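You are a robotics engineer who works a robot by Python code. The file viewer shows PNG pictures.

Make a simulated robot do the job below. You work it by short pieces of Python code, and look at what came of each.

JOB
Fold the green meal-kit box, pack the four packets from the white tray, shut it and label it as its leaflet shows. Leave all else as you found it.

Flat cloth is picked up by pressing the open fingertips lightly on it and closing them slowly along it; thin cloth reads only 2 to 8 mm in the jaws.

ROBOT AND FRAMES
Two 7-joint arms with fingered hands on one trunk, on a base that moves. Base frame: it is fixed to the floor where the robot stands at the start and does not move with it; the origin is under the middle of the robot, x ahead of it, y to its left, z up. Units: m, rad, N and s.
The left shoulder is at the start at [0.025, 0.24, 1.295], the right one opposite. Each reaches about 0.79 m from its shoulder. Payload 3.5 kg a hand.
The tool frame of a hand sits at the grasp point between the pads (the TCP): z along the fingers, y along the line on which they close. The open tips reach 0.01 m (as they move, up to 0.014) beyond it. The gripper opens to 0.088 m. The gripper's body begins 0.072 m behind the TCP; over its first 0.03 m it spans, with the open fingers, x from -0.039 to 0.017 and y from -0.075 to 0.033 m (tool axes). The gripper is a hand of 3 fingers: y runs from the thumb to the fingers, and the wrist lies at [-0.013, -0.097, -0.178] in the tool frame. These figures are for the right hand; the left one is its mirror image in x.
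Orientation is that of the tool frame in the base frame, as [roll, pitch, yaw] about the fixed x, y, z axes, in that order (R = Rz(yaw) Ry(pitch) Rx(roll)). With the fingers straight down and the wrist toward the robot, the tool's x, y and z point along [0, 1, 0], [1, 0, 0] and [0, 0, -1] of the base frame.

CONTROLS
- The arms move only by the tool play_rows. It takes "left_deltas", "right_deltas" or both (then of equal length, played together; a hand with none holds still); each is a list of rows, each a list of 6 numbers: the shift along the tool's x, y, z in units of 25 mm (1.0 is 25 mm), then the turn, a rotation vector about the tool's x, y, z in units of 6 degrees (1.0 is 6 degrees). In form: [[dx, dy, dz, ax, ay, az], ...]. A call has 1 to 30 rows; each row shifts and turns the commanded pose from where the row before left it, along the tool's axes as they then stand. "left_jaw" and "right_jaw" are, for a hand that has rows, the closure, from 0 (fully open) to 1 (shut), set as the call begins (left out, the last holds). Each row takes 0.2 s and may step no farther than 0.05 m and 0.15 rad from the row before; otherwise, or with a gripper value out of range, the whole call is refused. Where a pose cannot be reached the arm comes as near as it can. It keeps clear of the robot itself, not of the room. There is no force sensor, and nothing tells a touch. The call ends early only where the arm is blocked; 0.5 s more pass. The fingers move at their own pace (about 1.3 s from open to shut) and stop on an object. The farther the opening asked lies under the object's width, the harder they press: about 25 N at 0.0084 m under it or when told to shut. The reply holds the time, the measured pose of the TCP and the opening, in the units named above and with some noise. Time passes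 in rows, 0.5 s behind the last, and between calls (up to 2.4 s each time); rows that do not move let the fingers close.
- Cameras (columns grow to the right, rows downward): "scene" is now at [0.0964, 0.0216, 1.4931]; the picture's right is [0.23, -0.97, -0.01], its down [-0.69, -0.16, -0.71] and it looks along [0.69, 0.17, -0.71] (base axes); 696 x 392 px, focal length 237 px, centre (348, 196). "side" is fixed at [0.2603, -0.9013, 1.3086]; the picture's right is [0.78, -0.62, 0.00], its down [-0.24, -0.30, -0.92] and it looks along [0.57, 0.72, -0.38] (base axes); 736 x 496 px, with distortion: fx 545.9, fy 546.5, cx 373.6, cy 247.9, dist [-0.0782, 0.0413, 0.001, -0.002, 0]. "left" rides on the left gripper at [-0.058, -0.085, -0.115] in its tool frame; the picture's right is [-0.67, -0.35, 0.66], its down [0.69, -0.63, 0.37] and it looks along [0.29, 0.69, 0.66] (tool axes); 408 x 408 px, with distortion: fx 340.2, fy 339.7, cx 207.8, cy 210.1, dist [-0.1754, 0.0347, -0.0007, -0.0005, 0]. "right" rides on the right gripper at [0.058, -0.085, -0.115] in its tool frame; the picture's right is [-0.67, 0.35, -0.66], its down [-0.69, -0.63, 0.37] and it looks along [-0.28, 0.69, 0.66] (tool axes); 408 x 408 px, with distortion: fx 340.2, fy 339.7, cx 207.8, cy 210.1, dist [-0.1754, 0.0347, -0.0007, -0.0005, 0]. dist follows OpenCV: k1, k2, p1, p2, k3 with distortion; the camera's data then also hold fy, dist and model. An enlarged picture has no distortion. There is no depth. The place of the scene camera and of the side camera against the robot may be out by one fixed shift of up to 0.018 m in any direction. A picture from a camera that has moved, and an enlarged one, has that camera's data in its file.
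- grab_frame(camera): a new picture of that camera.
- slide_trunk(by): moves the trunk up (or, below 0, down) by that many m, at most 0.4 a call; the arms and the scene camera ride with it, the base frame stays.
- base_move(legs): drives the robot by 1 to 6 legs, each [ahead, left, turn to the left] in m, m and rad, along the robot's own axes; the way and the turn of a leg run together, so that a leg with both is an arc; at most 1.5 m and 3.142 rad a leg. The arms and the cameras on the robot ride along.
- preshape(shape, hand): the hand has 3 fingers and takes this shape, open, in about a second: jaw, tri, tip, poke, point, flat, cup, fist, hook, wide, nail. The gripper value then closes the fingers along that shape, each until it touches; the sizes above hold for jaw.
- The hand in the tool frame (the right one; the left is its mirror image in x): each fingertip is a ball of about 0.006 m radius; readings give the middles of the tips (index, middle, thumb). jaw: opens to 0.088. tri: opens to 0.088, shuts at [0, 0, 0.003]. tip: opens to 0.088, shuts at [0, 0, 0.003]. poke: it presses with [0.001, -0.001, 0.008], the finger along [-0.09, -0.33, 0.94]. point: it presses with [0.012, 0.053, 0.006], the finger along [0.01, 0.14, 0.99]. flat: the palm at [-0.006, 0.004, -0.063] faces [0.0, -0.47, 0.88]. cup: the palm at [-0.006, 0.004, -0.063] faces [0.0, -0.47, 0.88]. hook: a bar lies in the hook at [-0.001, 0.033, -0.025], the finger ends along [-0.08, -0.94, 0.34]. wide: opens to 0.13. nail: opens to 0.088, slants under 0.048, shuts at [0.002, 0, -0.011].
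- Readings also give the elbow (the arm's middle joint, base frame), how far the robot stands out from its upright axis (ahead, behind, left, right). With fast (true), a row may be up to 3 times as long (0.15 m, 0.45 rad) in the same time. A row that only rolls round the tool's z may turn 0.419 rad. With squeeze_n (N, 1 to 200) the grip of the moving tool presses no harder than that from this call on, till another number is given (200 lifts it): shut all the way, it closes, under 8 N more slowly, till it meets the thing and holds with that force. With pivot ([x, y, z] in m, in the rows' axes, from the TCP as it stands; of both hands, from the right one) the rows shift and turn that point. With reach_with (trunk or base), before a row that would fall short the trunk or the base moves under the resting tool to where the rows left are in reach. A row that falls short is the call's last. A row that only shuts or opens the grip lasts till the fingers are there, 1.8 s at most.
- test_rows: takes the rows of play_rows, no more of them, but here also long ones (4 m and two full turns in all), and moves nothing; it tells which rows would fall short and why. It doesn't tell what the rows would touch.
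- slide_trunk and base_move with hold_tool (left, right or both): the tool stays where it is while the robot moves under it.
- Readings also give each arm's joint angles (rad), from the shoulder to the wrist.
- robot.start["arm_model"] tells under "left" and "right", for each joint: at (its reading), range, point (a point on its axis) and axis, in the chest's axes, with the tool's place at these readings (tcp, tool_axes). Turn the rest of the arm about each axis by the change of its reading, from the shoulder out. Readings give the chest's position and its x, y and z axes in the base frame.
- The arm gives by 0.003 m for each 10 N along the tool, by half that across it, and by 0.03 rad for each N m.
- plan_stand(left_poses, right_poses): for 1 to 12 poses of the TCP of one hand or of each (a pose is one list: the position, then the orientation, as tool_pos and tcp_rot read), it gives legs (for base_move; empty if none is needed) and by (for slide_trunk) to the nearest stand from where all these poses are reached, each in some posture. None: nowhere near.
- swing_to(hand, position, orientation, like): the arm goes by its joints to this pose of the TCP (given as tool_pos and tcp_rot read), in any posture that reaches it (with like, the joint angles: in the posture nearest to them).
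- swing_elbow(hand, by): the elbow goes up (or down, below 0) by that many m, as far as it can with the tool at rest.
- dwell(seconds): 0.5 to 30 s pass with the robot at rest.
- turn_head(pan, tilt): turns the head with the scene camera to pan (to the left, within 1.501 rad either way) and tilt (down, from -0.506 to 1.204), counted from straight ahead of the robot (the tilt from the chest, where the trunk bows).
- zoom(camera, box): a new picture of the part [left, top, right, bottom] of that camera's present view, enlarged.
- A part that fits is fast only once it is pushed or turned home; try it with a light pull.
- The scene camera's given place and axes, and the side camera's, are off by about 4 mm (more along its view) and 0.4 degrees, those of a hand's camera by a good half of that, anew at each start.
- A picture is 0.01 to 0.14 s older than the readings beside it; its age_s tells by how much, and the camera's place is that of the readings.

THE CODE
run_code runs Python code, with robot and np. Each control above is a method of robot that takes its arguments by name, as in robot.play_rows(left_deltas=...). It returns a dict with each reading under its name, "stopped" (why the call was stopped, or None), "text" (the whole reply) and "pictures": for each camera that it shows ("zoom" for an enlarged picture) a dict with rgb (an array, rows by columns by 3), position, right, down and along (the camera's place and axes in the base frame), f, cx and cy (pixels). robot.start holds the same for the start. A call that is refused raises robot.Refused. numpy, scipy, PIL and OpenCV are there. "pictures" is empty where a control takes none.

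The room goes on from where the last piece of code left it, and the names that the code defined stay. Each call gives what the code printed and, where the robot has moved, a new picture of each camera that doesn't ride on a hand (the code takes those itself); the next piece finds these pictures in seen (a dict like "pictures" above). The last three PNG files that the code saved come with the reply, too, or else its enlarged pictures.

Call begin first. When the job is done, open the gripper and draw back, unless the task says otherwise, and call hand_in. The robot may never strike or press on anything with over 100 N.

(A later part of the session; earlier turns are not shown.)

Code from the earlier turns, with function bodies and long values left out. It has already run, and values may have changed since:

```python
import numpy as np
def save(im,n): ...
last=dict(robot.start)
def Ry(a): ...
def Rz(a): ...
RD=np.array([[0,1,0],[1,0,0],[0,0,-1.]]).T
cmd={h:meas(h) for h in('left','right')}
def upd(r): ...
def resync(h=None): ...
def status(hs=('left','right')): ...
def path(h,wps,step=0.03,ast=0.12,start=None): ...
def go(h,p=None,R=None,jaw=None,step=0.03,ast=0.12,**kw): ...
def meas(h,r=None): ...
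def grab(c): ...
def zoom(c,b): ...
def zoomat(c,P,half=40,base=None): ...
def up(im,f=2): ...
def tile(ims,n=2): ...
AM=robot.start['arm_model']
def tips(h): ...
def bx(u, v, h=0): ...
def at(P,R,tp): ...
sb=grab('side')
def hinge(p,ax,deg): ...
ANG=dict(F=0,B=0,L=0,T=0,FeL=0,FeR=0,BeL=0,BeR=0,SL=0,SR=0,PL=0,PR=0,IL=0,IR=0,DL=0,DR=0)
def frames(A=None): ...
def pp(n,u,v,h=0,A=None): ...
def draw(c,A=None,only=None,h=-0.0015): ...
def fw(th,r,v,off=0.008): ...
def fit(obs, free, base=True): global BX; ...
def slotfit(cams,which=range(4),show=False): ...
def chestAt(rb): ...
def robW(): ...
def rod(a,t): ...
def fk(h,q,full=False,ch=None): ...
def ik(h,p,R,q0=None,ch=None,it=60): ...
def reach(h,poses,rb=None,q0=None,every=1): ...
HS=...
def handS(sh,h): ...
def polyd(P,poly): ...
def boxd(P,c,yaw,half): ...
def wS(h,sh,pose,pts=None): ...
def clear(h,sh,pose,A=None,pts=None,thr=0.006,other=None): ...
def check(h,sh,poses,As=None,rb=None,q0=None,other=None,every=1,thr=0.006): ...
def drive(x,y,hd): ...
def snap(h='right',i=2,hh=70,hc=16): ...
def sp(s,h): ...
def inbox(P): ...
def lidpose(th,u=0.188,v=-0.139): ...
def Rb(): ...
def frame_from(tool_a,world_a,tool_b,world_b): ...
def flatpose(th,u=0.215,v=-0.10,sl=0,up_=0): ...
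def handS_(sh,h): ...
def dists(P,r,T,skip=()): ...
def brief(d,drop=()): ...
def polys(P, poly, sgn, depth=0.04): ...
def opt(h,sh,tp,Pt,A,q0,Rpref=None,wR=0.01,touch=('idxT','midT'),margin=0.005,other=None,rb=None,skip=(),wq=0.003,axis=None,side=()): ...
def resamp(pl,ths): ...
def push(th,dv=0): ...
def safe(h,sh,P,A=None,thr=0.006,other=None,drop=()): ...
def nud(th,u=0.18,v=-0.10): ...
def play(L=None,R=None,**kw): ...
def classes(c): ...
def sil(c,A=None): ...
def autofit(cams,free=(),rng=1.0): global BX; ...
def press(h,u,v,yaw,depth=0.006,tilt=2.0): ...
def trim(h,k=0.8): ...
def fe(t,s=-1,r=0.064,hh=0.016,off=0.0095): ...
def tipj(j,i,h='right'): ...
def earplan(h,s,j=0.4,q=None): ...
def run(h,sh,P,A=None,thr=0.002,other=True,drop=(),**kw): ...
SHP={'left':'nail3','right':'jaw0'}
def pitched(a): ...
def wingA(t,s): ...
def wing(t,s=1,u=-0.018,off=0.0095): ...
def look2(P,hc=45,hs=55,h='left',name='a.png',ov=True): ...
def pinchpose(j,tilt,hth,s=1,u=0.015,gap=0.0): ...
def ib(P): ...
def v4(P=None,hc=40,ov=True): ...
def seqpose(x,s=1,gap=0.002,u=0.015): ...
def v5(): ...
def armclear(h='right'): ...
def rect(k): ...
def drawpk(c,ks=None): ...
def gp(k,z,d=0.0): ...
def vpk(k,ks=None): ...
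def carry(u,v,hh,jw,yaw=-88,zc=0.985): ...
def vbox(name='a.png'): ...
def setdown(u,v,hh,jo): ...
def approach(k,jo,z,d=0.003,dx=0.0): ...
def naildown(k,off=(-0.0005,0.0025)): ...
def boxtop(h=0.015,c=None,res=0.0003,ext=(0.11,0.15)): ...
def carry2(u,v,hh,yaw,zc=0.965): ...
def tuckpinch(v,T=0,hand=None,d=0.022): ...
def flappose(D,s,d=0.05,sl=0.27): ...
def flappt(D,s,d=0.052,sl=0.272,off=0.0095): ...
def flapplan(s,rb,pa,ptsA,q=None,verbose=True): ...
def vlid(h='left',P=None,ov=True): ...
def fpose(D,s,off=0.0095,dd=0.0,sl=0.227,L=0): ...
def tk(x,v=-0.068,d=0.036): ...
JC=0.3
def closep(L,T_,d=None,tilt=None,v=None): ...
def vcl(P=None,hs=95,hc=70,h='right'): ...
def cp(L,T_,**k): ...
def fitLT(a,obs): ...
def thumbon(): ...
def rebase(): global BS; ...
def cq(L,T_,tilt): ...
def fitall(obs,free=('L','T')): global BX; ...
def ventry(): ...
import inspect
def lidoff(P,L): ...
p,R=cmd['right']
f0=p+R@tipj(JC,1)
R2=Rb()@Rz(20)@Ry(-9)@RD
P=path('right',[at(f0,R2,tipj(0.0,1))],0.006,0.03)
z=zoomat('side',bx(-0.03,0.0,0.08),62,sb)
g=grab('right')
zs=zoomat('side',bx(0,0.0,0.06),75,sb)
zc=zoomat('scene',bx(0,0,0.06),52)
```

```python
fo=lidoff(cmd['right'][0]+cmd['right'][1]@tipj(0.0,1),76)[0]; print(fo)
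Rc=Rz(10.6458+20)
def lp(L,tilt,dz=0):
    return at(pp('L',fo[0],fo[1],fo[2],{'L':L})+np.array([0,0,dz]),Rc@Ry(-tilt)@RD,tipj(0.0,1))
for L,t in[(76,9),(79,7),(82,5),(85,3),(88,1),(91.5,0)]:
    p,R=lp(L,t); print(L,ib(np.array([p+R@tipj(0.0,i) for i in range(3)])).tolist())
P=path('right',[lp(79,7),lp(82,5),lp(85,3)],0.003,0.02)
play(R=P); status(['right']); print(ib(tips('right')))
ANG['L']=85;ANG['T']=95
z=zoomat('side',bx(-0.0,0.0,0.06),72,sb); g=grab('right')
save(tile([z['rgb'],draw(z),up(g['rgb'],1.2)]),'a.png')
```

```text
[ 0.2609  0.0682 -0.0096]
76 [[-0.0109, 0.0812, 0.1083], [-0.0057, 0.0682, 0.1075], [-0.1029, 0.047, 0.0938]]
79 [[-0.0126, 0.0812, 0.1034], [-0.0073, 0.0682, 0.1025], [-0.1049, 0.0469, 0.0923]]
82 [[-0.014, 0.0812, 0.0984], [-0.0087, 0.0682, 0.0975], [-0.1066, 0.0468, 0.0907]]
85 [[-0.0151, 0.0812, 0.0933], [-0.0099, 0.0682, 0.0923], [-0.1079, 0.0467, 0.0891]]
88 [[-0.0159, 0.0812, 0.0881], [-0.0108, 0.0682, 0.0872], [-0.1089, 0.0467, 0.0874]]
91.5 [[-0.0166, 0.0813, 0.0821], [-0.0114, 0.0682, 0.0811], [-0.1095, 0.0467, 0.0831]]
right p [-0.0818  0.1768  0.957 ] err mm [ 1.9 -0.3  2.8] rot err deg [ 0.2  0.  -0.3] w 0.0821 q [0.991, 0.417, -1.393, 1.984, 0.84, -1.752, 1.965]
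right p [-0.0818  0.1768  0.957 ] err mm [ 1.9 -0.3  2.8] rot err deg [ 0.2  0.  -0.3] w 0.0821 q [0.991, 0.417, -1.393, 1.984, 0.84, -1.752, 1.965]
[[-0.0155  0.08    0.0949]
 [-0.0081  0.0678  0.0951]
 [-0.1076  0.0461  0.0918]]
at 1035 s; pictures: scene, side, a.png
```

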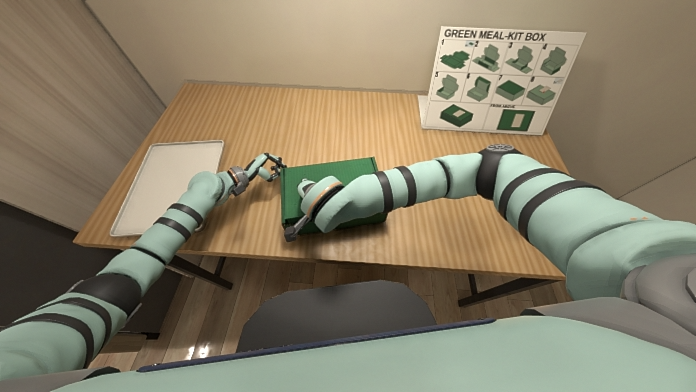

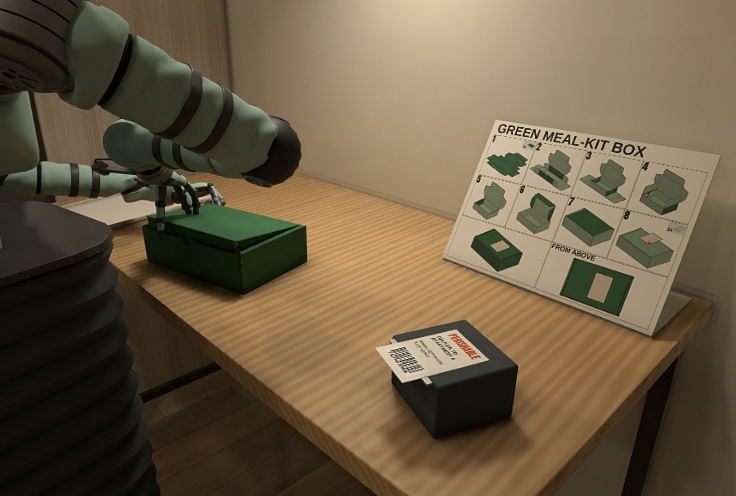

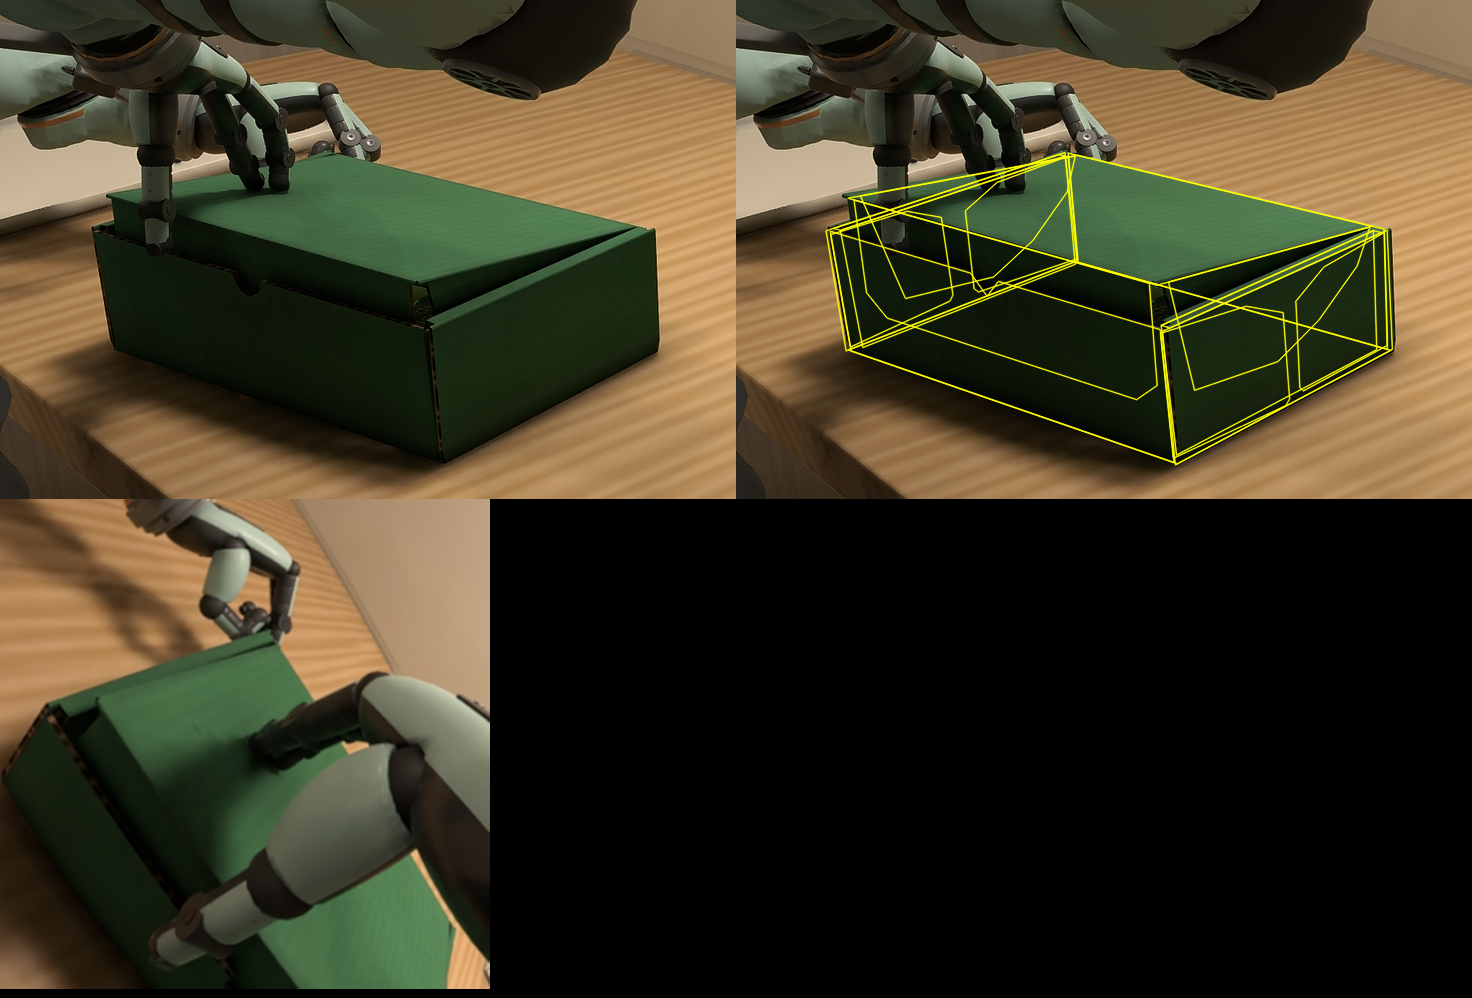

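```python
for L,t in[(88,1),(90,0),(91.5,0),(93,0)]:
    play(R=path('right',[lp(L,t)],0.003,0.02),quiet=True); print(L,(meas('right')[0]-cmd['right'][0])*1000,ib(tips('right'))[:,2],last['right_width'])
ANG['L']=91.5;ANG['T']=90
z=zoomat('side',bx(-0.0,0.0,0.06),72,sb); g=grab('right')
save(tile([z['rgb'],draw(z),up(g['rgb'],1.2)]),'a.png')
```

```text
88 [ 0.0758 -0.2994  2.215 ] [0.0908 0.0897 0.0893] 0.0803
90 [ 0.5701 -1.1387  2.7132] [0.0877 0.0859 0.0882] 0.0805
91.5 [ 0.0339 -1.8092  2.2255] [0.0846 0.0828 0.0851] 0.0806
93 [ 1.1921 -1.9675  2.7434] [0.0825 0.081  0.0831] 0.0806
at 1038 s; pictures: scene, side, a.png
```

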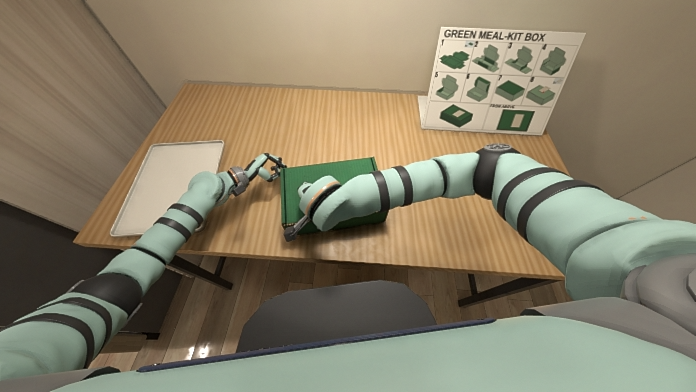

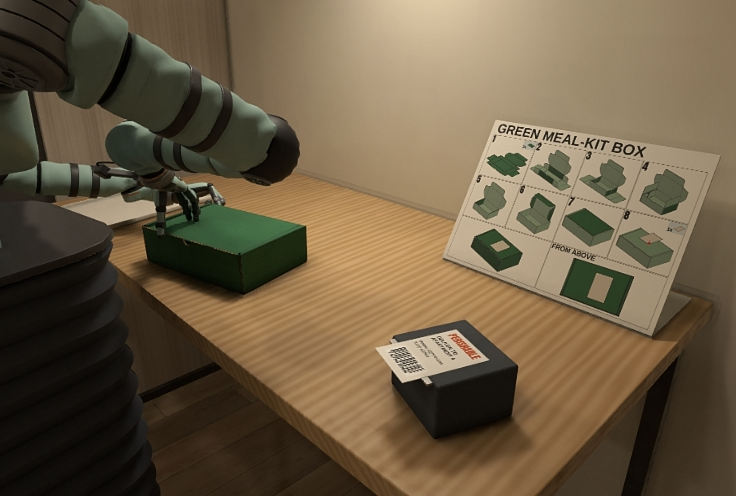

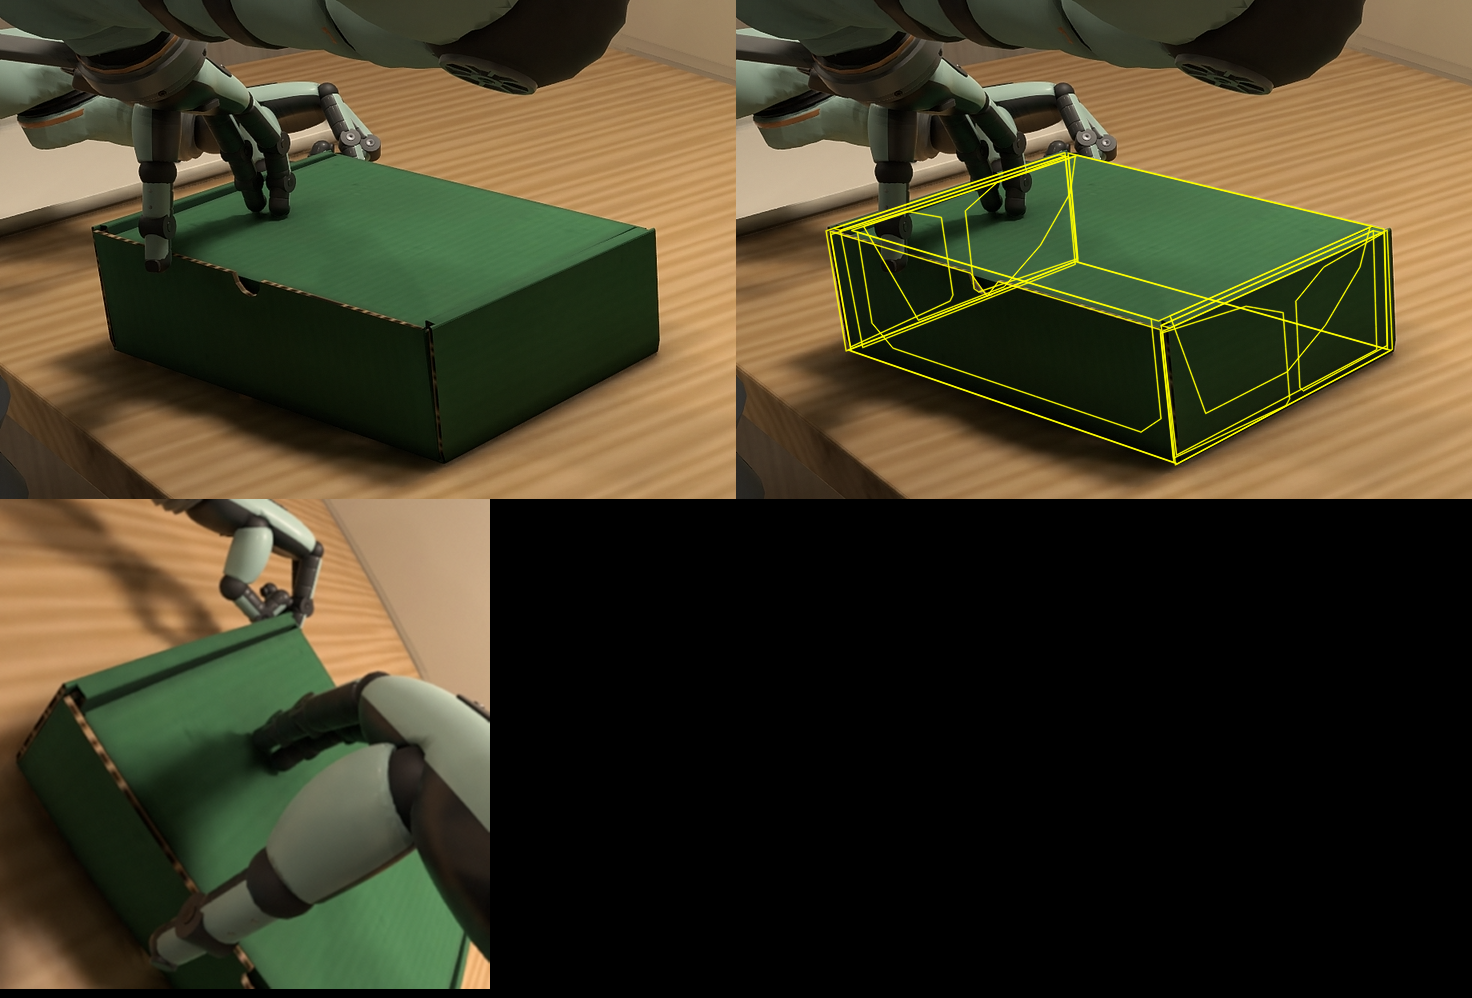

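```python
p,R=cmd['right']
go('right',p+np.array([0,0,0.012]),R,step=0.002); upd(robot.dwell(seconds=1.0))
print(ib(tips('right')))
z=zoomat('side',bx(-0.0,0.0,0.06),72,sb); g=grab('right')
save(tile([z['rgb'],draw(z),up(g['rgb'],1.2)]),'a.png')
```

```text
right p [-0.0841  0.1752  0.9562] err mm [ 1.2 -1.6  1.2] rot err deg [ 0.2  0.1 -0.2] w 0.085 q [1.011, 0.414, -1.384, 1.97, 0.915, -1.754, 1.953]
[[-0.0158  0.0791  0.0925]
 [-0.0113  0.066   0.0915]
 [-0.1089  0.0444  0.0935]]
at 1041 s; pictures: scene, side, a.png
```

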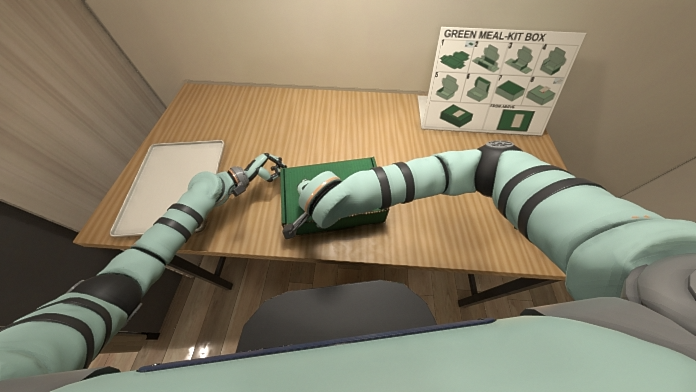

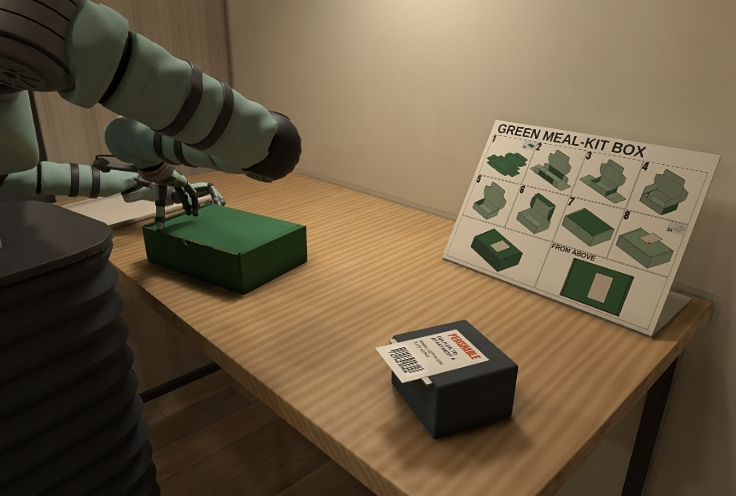

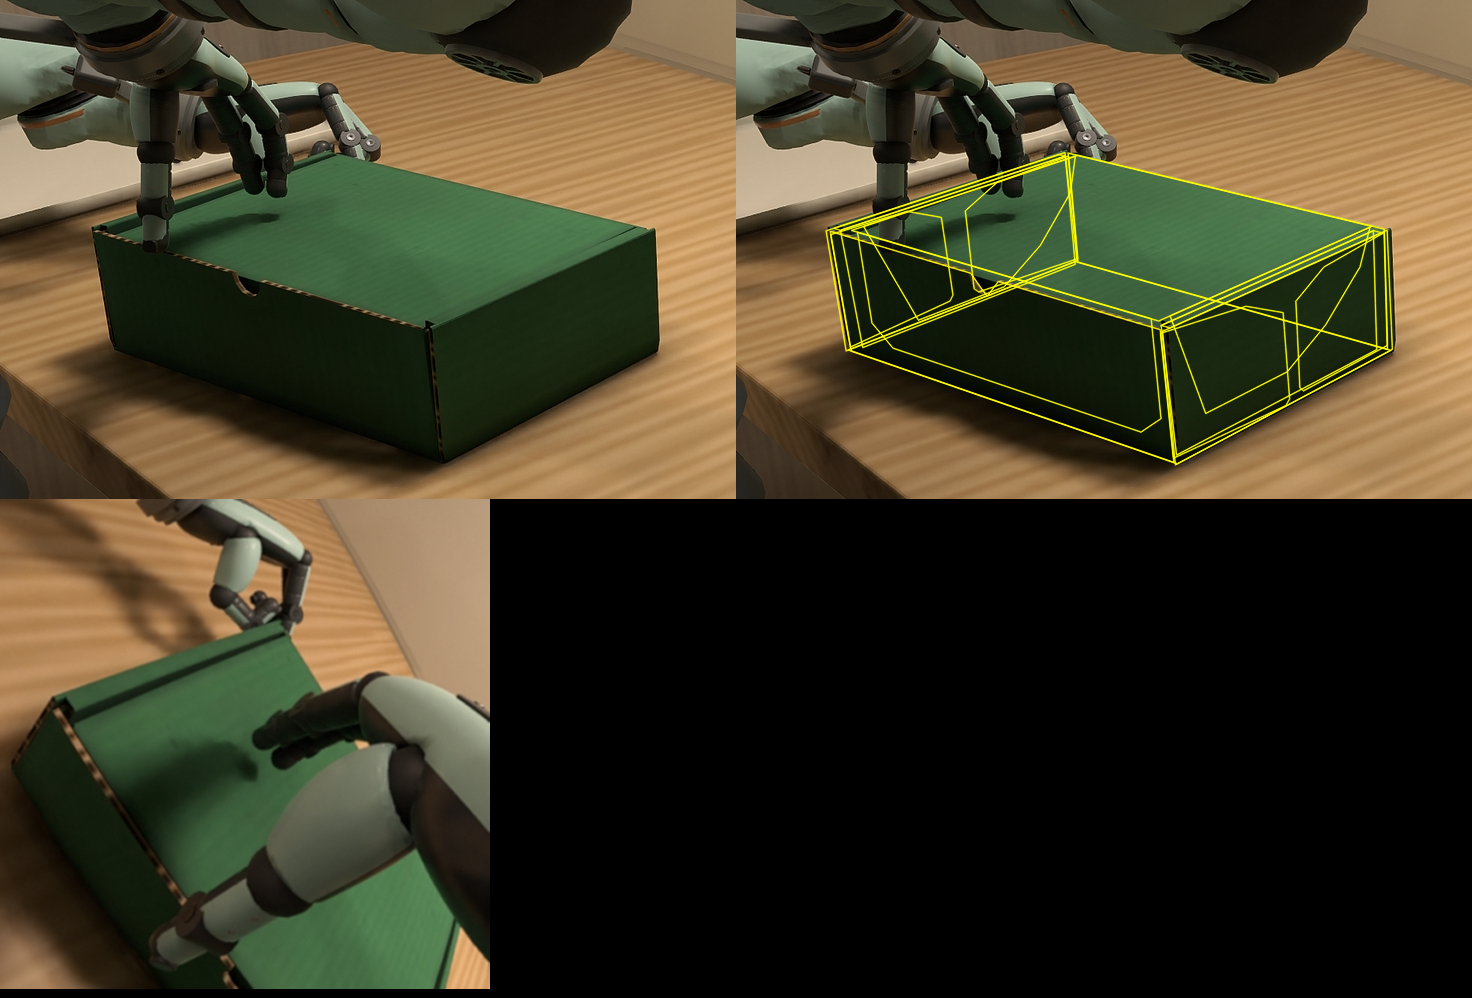

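```python
pl,Rl=cmd['left']; p,R=cmd['right']
go('right',p+np.array([0,0,0.05]),R,step=0.02)
eu=Rb()[:,0]; ev=Rb()[:,1]
play(L=path('left',[(pl+0.012*eu,None),(pl+0.012*eu+0.04*ev,None),(pl+0.012*eu+0.06*ev+np.array([0,0,0.12]),None)],0.015))
print(robW())
```

```text
right p [-0.0832  0.1746  1.0055] err mm [ 2.2 -2.2  0.5] rot err deg [ 0.1  0.  -0.2] w 0.0849 q [1.094, 0.435, -1.307, 2.056, 1.091, -1.885, 2.011]
left p [0.0545 0.3369 1.0307] err mm [-0.   0.9 -0.2] rot err deg [-0.1  0.   0.2] w 0.0003 q [0.497, 0.848, -0.555, 1.471, 2.32, -0.667, -0.223]
[-0.4312  0.065  10.572 ]
at 1046 s; pictures: scene, side
```

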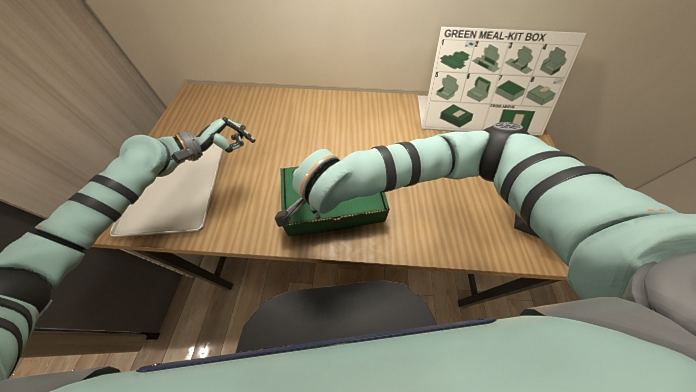

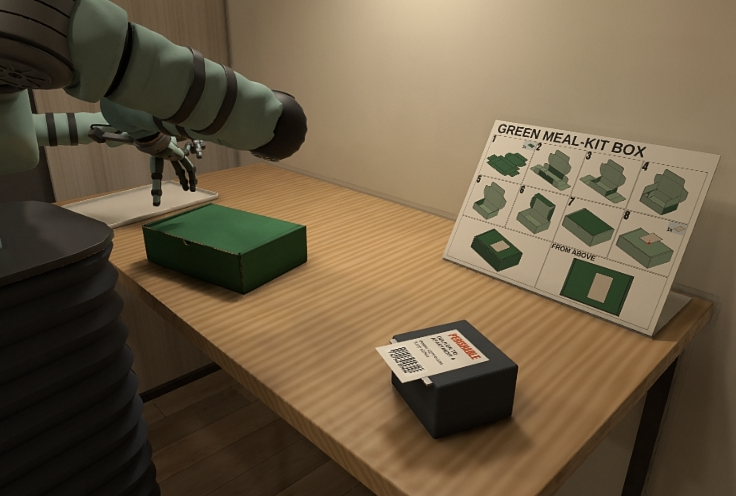

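```python
z1=zoom('side',[365,305,525,413]); z2=zoom('side',[605,210,695,271]); z3=zoom('side',[545,240,665,321]); z4=zoom('side',[370,335,450,389])
save(tile([z1['rgb'],z2['rgb'],z3['rgb'],z4['rgb']]),'a.png')
```

```text
at 1046 s; pictures: a.png
```

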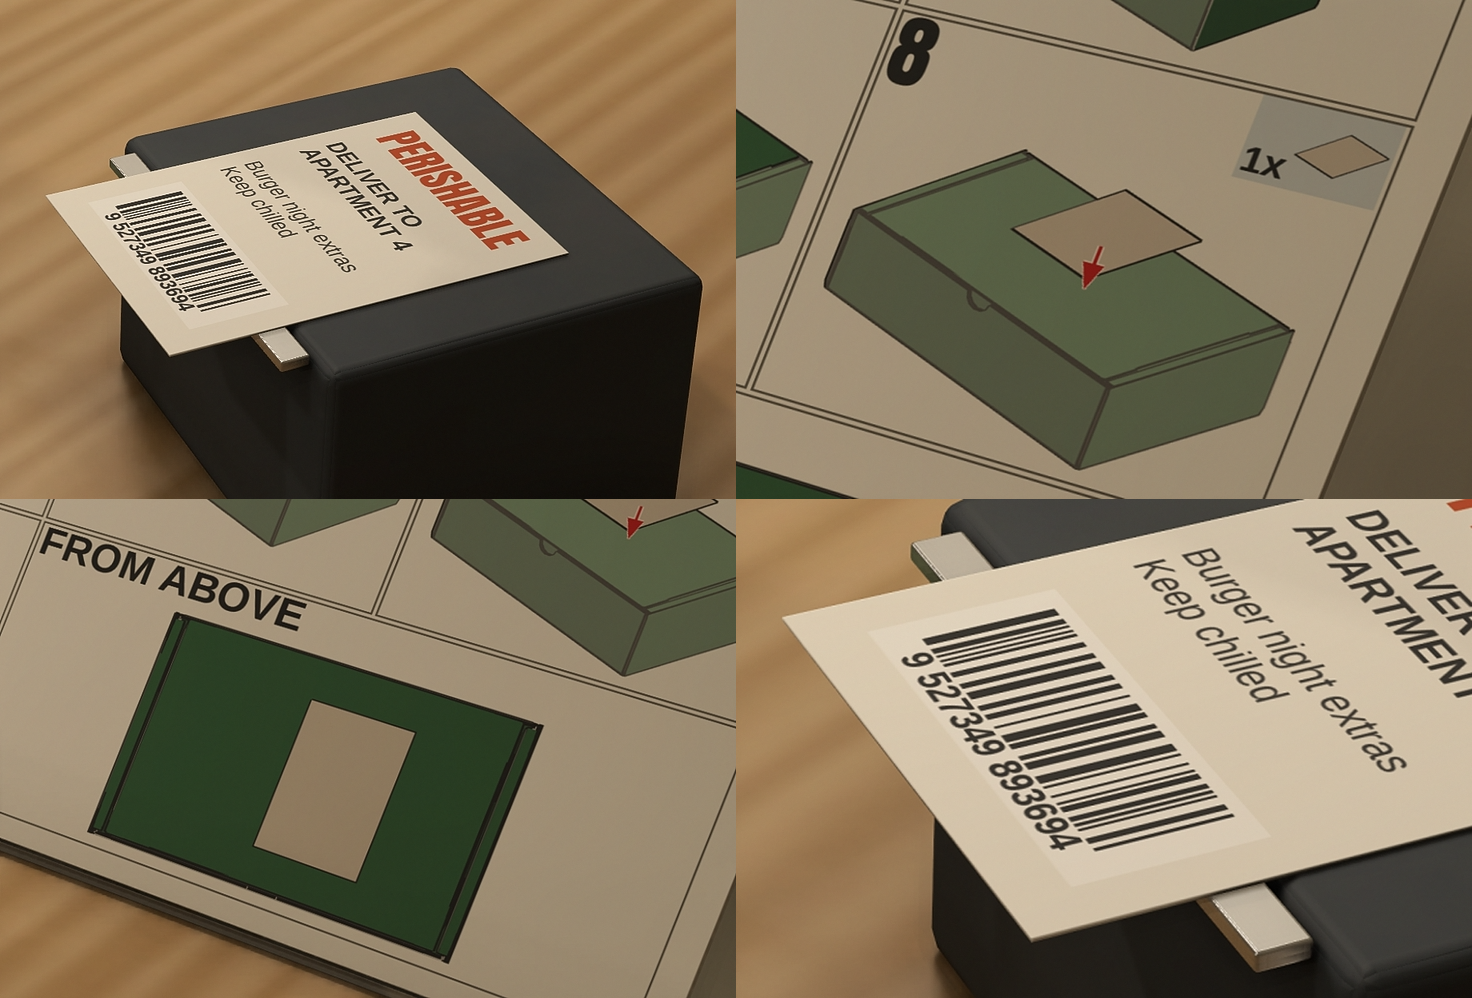

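```python
print(np.round(AM['right']['range'],2))
print(SHP.keys())
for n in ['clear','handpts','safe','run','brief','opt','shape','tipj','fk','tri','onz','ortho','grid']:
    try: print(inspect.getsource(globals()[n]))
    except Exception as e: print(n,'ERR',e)
for k,v in SHP.items(): print(k,v if len(str(v))<900 else np.shape(v))
```

```text
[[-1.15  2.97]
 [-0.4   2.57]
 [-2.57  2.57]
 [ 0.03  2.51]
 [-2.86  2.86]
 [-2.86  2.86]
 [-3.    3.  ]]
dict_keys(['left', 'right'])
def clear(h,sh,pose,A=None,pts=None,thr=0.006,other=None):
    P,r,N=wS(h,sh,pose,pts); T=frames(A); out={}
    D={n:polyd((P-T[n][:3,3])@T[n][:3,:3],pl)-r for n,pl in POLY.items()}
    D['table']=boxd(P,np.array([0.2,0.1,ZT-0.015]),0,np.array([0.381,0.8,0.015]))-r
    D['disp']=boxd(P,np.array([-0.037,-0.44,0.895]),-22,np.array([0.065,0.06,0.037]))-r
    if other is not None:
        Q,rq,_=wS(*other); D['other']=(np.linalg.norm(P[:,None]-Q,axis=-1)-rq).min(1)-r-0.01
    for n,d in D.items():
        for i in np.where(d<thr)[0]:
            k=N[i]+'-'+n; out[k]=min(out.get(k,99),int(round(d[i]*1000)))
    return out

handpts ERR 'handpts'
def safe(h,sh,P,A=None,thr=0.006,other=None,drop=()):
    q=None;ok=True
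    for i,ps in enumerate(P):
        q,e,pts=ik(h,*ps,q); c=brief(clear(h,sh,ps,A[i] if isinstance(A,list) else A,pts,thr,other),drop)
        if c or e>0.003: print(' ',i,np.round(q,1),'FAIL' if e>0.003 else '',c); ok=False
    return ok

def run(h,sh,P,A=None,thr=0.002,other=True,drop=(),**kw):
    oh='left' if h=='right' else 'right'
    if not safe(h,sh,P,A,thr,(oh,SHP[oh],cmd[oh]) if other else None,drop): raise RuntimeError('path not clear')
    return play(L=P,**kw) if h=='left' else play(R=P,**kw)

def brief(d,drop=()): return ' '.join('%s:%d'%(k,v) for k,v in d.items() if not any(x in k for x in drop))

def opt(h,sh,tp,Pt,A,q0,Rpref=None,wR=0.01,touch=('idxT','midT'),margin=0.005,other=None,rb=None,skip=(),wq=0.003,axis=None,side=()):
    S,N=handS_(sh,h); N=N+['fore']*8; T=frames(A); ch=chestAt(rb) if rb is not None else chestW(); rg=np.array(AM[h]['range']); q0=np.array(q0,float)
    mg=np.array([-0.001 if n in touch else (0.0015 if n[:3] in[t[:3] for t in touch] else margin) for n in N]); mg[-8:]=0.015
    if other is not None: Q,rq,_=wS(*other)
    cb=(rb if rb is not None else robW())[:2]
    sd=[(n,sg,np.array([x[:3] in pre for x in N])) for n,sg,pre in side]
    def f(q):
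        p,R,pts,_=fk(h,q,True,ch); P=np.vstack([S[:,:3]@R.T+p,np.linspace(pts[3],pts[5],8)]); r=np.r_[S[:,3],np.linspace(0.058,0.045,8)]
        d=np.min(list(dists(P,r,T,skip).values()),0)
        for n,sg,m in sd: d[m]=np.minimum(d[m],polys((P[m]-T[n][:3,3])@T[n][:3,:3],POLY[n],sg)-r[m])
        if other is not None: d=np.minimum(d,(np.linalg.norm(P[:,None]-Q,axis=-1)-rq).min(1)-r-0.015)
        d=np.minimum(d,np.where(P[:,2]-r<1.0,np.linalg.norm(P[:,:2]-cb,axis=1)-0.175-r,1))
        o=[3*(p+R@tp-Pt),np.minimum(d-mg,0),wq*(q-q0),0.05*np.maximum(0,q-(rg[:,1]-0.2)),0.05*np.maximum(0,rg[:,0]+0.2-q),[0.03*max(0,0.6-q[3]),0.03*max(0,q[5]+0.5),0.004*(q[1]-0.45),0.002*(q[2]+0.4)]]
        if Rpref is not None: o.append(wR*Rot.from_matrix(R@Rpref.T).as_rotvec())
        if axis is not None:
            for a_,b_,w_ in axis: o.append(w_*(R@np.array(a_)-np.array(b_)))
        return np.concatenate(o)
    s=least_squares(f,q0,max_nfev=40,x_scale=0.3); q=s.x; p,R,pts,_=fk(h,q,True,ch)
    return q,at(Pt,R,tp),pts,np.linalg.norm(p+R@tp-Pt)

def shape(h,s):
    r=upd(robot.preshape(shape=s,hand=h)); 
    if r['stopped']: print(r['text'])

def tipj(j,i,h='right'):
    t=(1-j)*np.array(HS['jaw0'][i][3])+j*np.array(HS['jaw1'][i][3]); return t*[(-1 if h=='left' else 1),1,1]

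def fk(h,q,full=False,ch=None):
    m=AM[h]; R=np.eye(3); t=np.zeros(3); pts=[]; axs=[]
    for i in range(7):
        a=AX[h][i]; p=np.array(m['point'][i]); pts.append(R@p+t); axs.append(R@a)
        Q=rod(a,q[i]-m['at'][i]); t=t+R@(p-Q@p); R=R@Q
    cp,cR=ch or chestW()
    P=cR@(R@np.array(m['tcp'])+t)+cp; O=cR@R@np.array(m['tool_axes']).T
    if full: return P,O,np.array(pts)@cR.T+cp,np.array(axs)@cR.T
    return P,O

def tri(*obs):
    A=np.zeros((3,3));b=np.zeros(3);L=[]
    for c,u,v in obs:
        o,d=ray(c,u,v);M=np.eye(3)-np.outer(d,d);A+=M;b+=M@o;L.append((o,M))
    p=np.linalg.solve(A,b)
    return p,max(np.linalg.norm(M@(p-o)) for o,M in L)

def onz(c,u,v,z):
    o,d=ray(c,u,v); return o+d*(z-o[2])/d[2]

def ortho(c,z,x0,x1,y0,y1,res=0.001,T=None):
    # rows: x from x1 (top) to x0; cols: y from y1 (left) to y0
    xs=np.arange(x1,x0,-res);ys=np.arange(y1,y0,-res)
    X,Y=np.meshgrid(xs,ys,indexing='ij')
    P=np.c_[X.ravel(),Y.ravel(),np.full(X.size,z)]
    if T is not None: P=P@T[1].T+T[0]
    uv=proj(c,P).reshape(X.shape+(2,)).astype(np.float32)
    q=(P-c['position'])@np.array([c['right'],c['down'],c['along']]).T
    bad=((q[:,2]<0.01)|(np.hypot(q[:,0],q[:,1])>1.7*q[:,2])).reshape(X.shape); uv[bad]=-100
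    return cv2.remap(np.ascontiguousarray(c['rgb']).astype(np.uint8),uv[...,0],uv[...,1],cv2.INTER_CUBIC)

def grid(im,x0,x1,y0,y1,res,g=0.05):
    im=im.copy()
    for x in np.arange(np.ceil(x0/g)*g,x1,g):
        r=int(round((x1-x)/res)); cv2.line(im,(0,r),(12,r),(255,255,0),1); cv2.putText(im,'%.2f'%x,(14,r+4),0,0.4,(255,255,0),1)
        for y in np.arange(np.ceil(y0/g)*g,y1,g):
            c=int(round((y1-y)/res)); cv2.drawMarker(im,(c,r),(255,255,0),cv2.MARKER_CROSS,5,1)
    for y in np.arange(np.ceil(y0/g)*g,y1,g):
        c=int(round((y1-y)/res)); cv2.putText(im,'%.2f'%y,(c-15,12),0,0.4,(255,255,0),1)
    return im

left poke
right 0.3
at 1046 s; pictures: none, as the robot has not moved
```

```python
print(HS['jaw0']); print(HS['jaw1'])
S,N=handS_(1.0,'right')
for s,n in zip(S,N): print(n,np.round(s,3))
print(last.get('text')[:1500])
```

```text
([(0.008, 0.025, -0.069), (0.007, 0.041, -0.034), (0.006, 0.046, -0.011), (0.005, 0.049, 0.002)], [(-0.012, 0.03, -0.067), (-0.011, 0.055, -0.034), (-0.01, 0.056, -0.009), (-0.009, 0.05, 0.003)], [(0.004, -0.026, -0.072), (0.002, -0.035, -0.042), (0, -0.044, -0.013), (0, -0.05, 0.001)])
([(0.008, 0.025, -0.069), (0.007, 0.03, -0.029), (0.006, 0.017, -0.007), (0.005, 0.006, 0.003)], [(-0.012, 0.03, -0.067), (-0.011, 0.033, -0.026), (-0.01, 0.018, -0.005), (-0.009, 0.006, 0.003)], [(0.004, -0.026, -0.072), (0.002, -0.022, -0.041), (0, -0.012, -0.012), (0, -0.007, 0.003)])
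idx1 [ 0.008  0.025 -0.069  0.008]
idx1 [ 0.008  0.026 -0.059  0.008]
idx1 [ 0.008  0.028 -0.049  0.008]
idx1 [ 0.007  0.029 -0.039  0.008]
idx1 [ 0.007  0.03  -0.029  0.008]
idx2 [ 0.007  0.03  -0.029  0.008]
idx2 [ 0.007  0.026 -0.022  0.008]
idx2 [ 0.006  0.021 -0.014  0.007]
idx2 [ 0.006  0.017 -0.007  0.007]
idxT [ 0.006  0.017 -0.007  0.007]
idxT [ 0.006  0.012 -0.002  0.007]
idxT [0.005 0.006 0.003 0.006]
mid1 [-0.012  0.03  -0.067  0.008]
mid1 [-0.012  0.031 -0.057  0.008]
mid1 [-0.012  0.032 -0.046  0.008]
mid1 [-0.011  0.032 -0.036  0.008]
mid1 [-0.011  0.033 -0.026  0.008]
mid2 [-0.011  0.033 -0.026  0.008]
mid2 [-0.011  0.028 -0.019  0.008]
mid2 [-0.01   0.023 -0.012  0.007]
mid2 [-0.01   0.018 -0.005  0.007]
midT [-0.01   0.018 -0.005  0.007]
midT [-0.01   0.012 -0.001  0.007]
midT [-0.009  0.006  0.003  0.006]
thb1 [ 0.004 -0.026 -0.072  0.012]
thb1 [ 0.004 -0.025 -0.064  0.012]
thb1 [ 0.003 -0.024 -0.056  0.011]
thb1 [ 0.002 -0.023 -0.049  0.01 ]
thb1 [ 0.002 -0.022 -0.041  0.01 ]
thb2 [ 0.002 -0.022 -0.041  0.008]
thb2 [ 0.001 -0.019 -0.031  0.008]
thb2 [ 0.001 -0.015 -0.022  0.007]
thb2 [ 0.    -0.012 -0.012  0.007]
thbT [ 0.    -0.012 -0.012  0.007]
thbT [ 0.    -0.01  -0.005  0.007]
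thbT [ 0.    -0.007  0.003  0.006]
palm [-0.012  0.022 -0.073  0.012]
palm [-0.013  0.01  -0.078  0.013]
palm [-0.014 -0.003 -0.083  0.014]
palm [-0.014 -0.015 -0.088  0.015]
palm [-0.015 -0.028 -0.093  0.016]
palm [-0.016 -0.04  -0.098  0.017]
palm [ 0.006  0.022 -0.073  0.012]
palm [ 0.005  0.01  -0.078  0.013]
palm [ 0.004 -0.003 -0.083  0.014]
palm [ 0.004 -0.015 -0.088  0.015]
palm [ 0.003 -0.028 -0.093  0.016]
palm [ 0.002 -0.04  -0.098  0.017]
ring [ 0.012 -0.052 -0.113  0.013]
ring [ 0.005 -0.038 -0.124  0.013]
ring [-0.013 -0.032 -0.128  0.013]
ring [-0.031 -0.038 -0.124  0.013]
ring [-0.038 -0.052 -0.113  0.013]
ring [-0.031 -0.066 -0.102  0.013]
ring [-0.013 -0.072 -0.098  0.013]
ring [ 0.005 -0.066 -0.102  0.013]
wrist [-0.013 -0.075 -0.145  0.04 ]
wrist [-0.013 -0.086 -0.161  0.046]
wrist [-0.013 -0.097 -0.178  0.052]
cam [ 0.02 -0.07 -0.13  0.01]
cam [ 0.039 -0.08  -0.126  0.01 ]
cam [ 0.058 -0.09  -0.122  0.01 ]
cam [ 0.062 -0.092 -0.122  0.02 ]
t: 1046.1
left_tool_pos: [0.6998, 0.2686, 1.0307]
left_tcp_rot: [2.598, 0.839, 1.185]
left_width: 0.0003
left_shape: poke
left_fingertips: [[-0.0025, 0.0001, 0.0023], [0.0082, -0.0024, -0.0398], [-0.0049, -0.0023, -0.0347]]
left_joint angles: [0.497, 0.848, -0.555, 1.471, 2.32, -0.667, -0.223]
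left_elbow: [0.2818, 0.4234, 1.1267]
right_tool_pos: [0.5784, 0.0935, 1.0055]
right_tcp_rot: [3.141, -0.002, 2.201]
right_width: 0.0849
right_shape: jaw
right_fingertips: [[0.005, 0.049, 0.0019], [-0.0089, 0.0494, 0.0029], [-0.0006, -0.0502, 0.0009]]
right_joint angles: [1.091, 0.433, -1.309, 2.054, 1.089, -1.883, 2.011]
right_elbow: [0.6174, -0.2386, 1.1745]
left joints allow a turn about the tool's z of: [1.222, -0.349]
trunk travel left (down, up): [-0.367, 0.087]
robot x, y, heading: [0.2435, -0.0501, 0.284]
stands out: [0.566, 0.247, 0.52, 0.343]
chest position: [0.2226, -0.0522, 1.2921]
chest axes: [[0.9594, 0.2809, -0.0238], [-0.281, 0.9597, -0.0011], [0.0226, 0.0077, 0.9997]]
head pan, tilt: [-0.119, 1.002]
at 1046 s; pictures: none, as the robot has not moved
```

```python
SHP['right']=0.0
LC=np.array([-0.056,-0.432,0.931]); LY=-22.
def pickpose(dyaw,pitch,back=0,dep=0.010,dz=0):
    R=Rz(LY+dyaw)@Ry(-(90-pitch))@RD
    P=LC+Rz(LY)@np.array([-0.058+dep-back,0,dz])
    return at(P,R,np.array([-0.001,-0.0005,0.003]))
def placepose(dyaw,th,dep=0.010):
    Rl=Rb()@Ry(th); far=bx(0.058,-0.02,0.076)
    P=far+Rl@np.array([-0.116+dep,0,0])
    return at(P,Rl@Rz(dyaw)@Ry(-90)@RD,np.array([-0.001,-0.0005,0.003]))
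q0=np.array([0.0,0.4,-0.3,1.6,1.2,-0.5,0.0])
for rb in [(-0.55,0.0,0),(-0.58,0.0,0,-0.1),(-0.55,0.05,-10,-0.1)]:
    ch=chestAt(rb); print(rb)
    for dy in (0,15,25):
        for nm,ps,sh in [('pick0',pickpose(dy,0),0.6),('pick8',pickpose(dy,8),0.6),('place',placepose(dy,15),0.85)]:
            q,e,pts=ik('right',*ps,q0,ch,it=150)
            print(dy,nm,np.round(q,2),round(e,4),brief(clear('right',sh,ps,None,pts,0.015)),'axis d',round(np.linalg.norm(pts[5][:2]-np.array(rb[:2])),3))
```

```text
(-0.55, 0.0, 0)
0 pick0 [ 0.04  0.3  -0.09  1.01  0.19  1.45 -0.68] 0.0001 ring-table:3 cam-table:-8 thb2-disp:12 thbT-disp:-2 axis d 0.452
0 pick8 [-0.05  0.24  0.03  1.22  0.23  1.11 -0.58] 0.0 cam-table:2 thbT-disp:1 axis d 0.442
0 place [ 0.27 -0.37 -0.38  0.9   0.04  0.92 -0.79] 0.0002 thb1-F:9 thb2-F:10 thb1-L:12 thb2-L:10 thbT-L:10 thb1-T:12 thb2-T:10 axis d 0.312
15 pick0 [ 0.09  0.54 -0.42  0.94  0.32  1.59 -0.56] 0.0 ring-table:8 thb2-disp:12 thbT-disp:-2 axis d 0.485
15 pick8 [-0.02  0.58 -0.35  1.16  0.44  1.28 -0.52] 0.0002 thb2-disp:15 thbT-disp:1 axis d 0.477
15 place [ 0.36 -0.11 -0.69  0.99  0.35  0.84 -0.6 ] 0.0001 thb1-F:8 thb2-F:10 thb1-L:11 thb2-L:10 thbT-L:10 thb1-T:11 thb2-T:10 axis d 0.328
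25 pick0 [ 0.15  0.63 -0.57  0.84  0.28  1.7  -0.44] 0.0 ring-table:6 thb2-disp:11 thbT-disp:-2 axis d 0.512
25 pick8 [ 0.05  0.71 -0.53  1.07  0.43  1.4  -0.4 ] 0.0001 thb2-disp:14 thbT-disp:1 axis d 0.506
25 place [ 0.5   0.04 -0.93  0.97  0.54  0.92 -0.48] 0.0 thb1-F:7 thb2-F:9 thb1-L:10 thb2-L:9 thbT-L:10 thb1-T:10 thb2-T:9 wrist-table:7 fore-table:14 axis d 0.347
(-0.58, 0.0, 0, -0.1)
0 pick0 [-0.    0.18  0.16  1.44  0.17  0.92 -0.52] 0.0 ring-table:3 cam-table:-8 thb2-disp:12 thbT-disp:-2 axis d 0.471
0 pick8 [-0.03  0.07  0.28  1.59  0.1   0.61 -0.35] 0.0001 cam-table:2 thbT-disp:1 axis d 0.461
0 place [ 0.28 -0.37 -0.41  1.25  0.4   0.54 -0.97] 0.0002 thb1-F:9 thb2-F:10 thb1-L:12 thb2-L:10 thbT-L:10 thb1-T:12 thb2-T:10 axis d 0.342
15 pick0 [-0.02  0.58 -0.18  1.39  0.45  1.1  -0.5 ] 0.0 ring-table:8 thb2-disp:12 thbT-disp:-2 axis d 0.502
15 pick8 [-0.08  0.53 -0.06  1.54  0.51  0.79 -0.42] 0.0 thb2-disp:15 thbT-disp:1 axis d 0.494
15 place [ 0.32 -0.22 -0.44  1.31  0.19  0.38 -0.39] 0.0 thb1-F:8 thb2-F:10 thb1-L:11 thb2-L:10 thbT-L:10 thb1-T:11 thb2-T:10 axis d 0.358
25 pick0 [ 0.04  0.77 -0.38  1.32  0.5   1.26 -0.41] 0.0001 ring-table:6 thb2-disp:11 thbT-disp:-2 axis d 0.528
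25 pick8 [-0.03  0.81 -0.31  1.47  0.62  1.   -0.37] 0.0 thb2-disp:14 thbT-disp:1 axis d 0.522
25 place [ 0.46  0.02 -0.66  1.3   0.56  0.46 -0.41] 0.0 thb1-F:7 thb2-F:9 thb1-L:10 thb2-L:9 thbT-L:10 thb1-T:10 thb2-T:9 wrist-table:7 fore-table:14 axis d 0.377
(-0.55, 0.05, -10, -0.1)
0 pick0 [ 0.1   0.35 -0.06  1.32  0.31  0.99 -0.53] 0.0002 ring-table:3 cam-table:-8 thb2-disp:12 thbT-disp:-2 axis d 0.493
0 pick8 [ 0.05  0.26  0.07  1.47  0.29  0.66 -0.41] 0.0 cam-table:2 thbT-disp:1 axis d 0.483
0 place [ 0.15 -0.37 -0.5   1.36  0.14  0.4  -0.64] 0.0002 thb1-F:9 thb2-F:10 thb1-L:12 thb2-L:10 thbT-L:10 thb1-T:12 thb2-T:10 axis d 0.309
15 pick0 [ 0.17  0.68 -0.41  1.24  0.5   1.2  -0.43] 0.0001 ring-table:8 thb2-disp:12 thbT-disp:-2 axis d 0.527
15 pick8 [ 0.1   0.7  -0.34  1.4   0.62  0.92 -0.4 ] 0.0001 thb2-disp:15 thbT-disp:1 axis d 0.52
15 place [ 0.32 -0.1  -0.65  1.4   0.42  0.36 -0.45] 0.0 thb1-F:8 thb2-F:10 thb1-L:11 thb2-L:10 thbT-L:10 thb1-T:11 thb2-T:10 axis d 0.332
25 pick0 [ 0.24  0.77 -0.53  1.14  0.41  1.31 -0.25] 0.0 ring-table:6 thb2-disp:11 thbT-disp:-2 axis d 0.555
25 pick8 [ 0.18  0.86 -0.52  1.3   0.57  1.08 -0.23] 0.0001 thb2-disp:14 thbT-disp:1 axis d 0.55
25 place [ 0.53  0.12 -0.88  1.37  0.74  0.51 -0.45] 0.0 thb1-F:7 thb2-F:9 thb1-L:10 thb2-L:9 thbT-L:10 thb1-T:10 thb2-T:9 wrist-table:7 fore-table:14 axis d 0.354
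at 1046 s; pictures: none, as the robot has not moved
```

```python
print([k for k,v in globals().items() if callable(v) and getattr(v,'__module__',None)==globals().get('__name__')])
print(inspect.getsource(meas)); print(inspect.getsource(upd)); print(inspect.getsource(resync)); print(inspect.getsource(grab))
upd(robot.turn_head(pan=-1.2,tilt=1.0)); c=grab('scene'); save(up(c['rgb'],1.5),'a.png')
```

```text
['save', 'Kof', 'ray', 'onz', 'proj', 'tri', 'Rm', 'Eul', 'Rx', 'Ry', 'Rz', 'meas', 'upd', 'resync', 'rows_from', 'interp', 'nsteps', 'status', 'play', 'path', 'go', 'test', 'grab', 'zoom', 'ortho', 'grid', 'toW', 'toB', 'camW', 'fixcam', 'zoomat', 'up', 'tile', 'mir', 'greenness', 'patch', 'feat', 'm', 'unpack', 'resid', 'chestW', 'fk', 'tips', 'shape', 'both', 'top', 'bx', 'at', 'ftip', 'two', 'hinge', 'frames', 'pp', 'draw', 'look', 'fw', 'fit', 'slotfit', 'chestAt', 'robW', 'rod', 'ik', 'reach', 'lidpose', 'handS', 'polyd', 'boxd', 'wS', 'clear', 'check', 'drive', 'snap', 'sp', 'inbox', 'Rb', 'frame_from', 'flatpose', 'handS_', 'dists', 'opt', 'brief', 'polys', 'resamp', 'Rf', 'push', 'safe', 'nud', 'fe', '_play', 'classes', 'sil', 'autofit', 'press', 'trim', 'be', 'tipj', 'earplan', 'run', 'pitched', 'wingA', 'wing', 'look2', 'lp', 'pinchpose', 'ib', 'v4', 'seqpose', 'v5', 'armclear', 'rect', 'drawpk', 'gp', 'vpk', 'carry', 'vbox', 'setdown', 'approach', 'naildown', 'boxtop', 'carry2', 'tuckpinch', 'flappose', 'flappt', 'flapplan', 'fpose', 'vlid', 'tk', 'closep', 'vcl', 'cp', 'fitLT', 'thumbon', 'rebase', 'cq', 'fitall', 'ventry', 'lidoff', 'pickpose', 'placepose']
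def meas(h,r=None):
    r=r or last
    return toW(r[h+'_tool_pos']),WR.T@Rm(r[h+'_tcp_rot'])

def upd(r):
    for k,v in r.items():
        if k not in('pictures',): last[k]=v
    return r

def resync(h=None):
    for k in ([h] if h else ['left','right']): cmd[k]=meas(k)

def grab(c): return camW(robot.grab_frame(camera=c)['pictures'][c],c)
at 1048 s; pictures: scene, side, a.png
```

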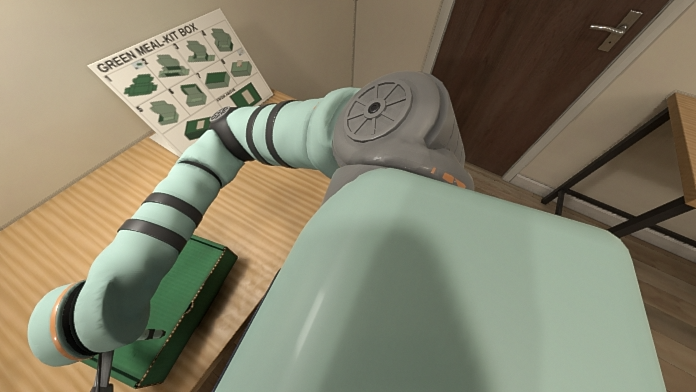

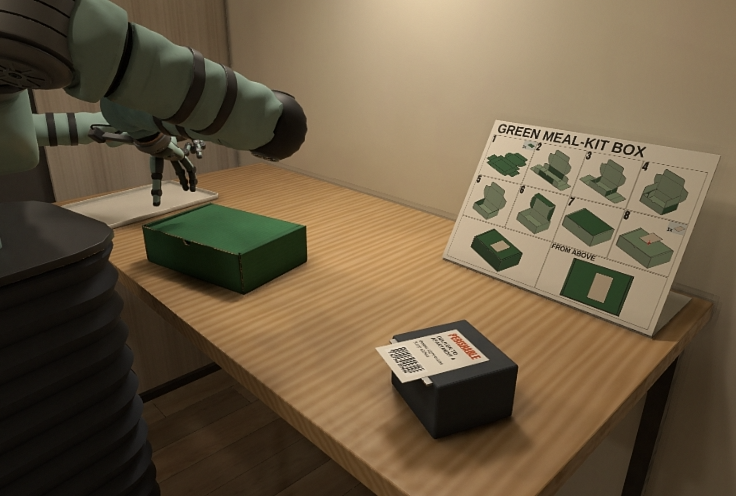

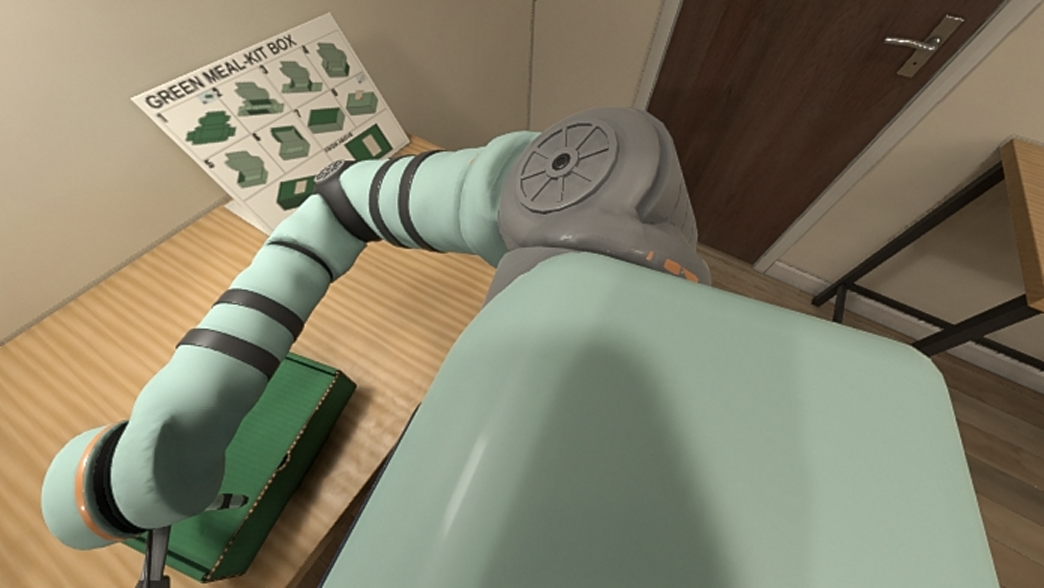

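```python
upd(robot.turn_head(pan=-0.3,tilt=0.9))
p,R=cmd['right']; go('right',p+np.array([0,0,0.05]),R)
drive(-0.55,0.0,0.0); status()
```

```text
right p [-0.084   0.1771  1.0544] err mm [ 1.3  0.3 -0.6] rot err deg [ 0.2  0.1 -0.2] w 0.0849 q [1.182, 0.449, -1.227, 2.11, 1.269, -1.993, 2.068]
robot [-0.545   0.0017 -0.085 ]
left p [-0.0218  0.1767  1.0307] err mm [0. 0. 0.] rot err deg [0. 0. 0.] w 0.0003 q [0.497, 0.848, -0.555, 1.47, 2.321, -0.667, -0.225]
right p [-0.1867  0.0453  1.0557] err mm [0. 0. 0.] rot err deg [0. 0. 0.] w 0.0849 q [1.182, 0.449, -1.229, 2.112, 1.271, -1.995, 2.072]
at 1053 s; pictures: scene, side
```

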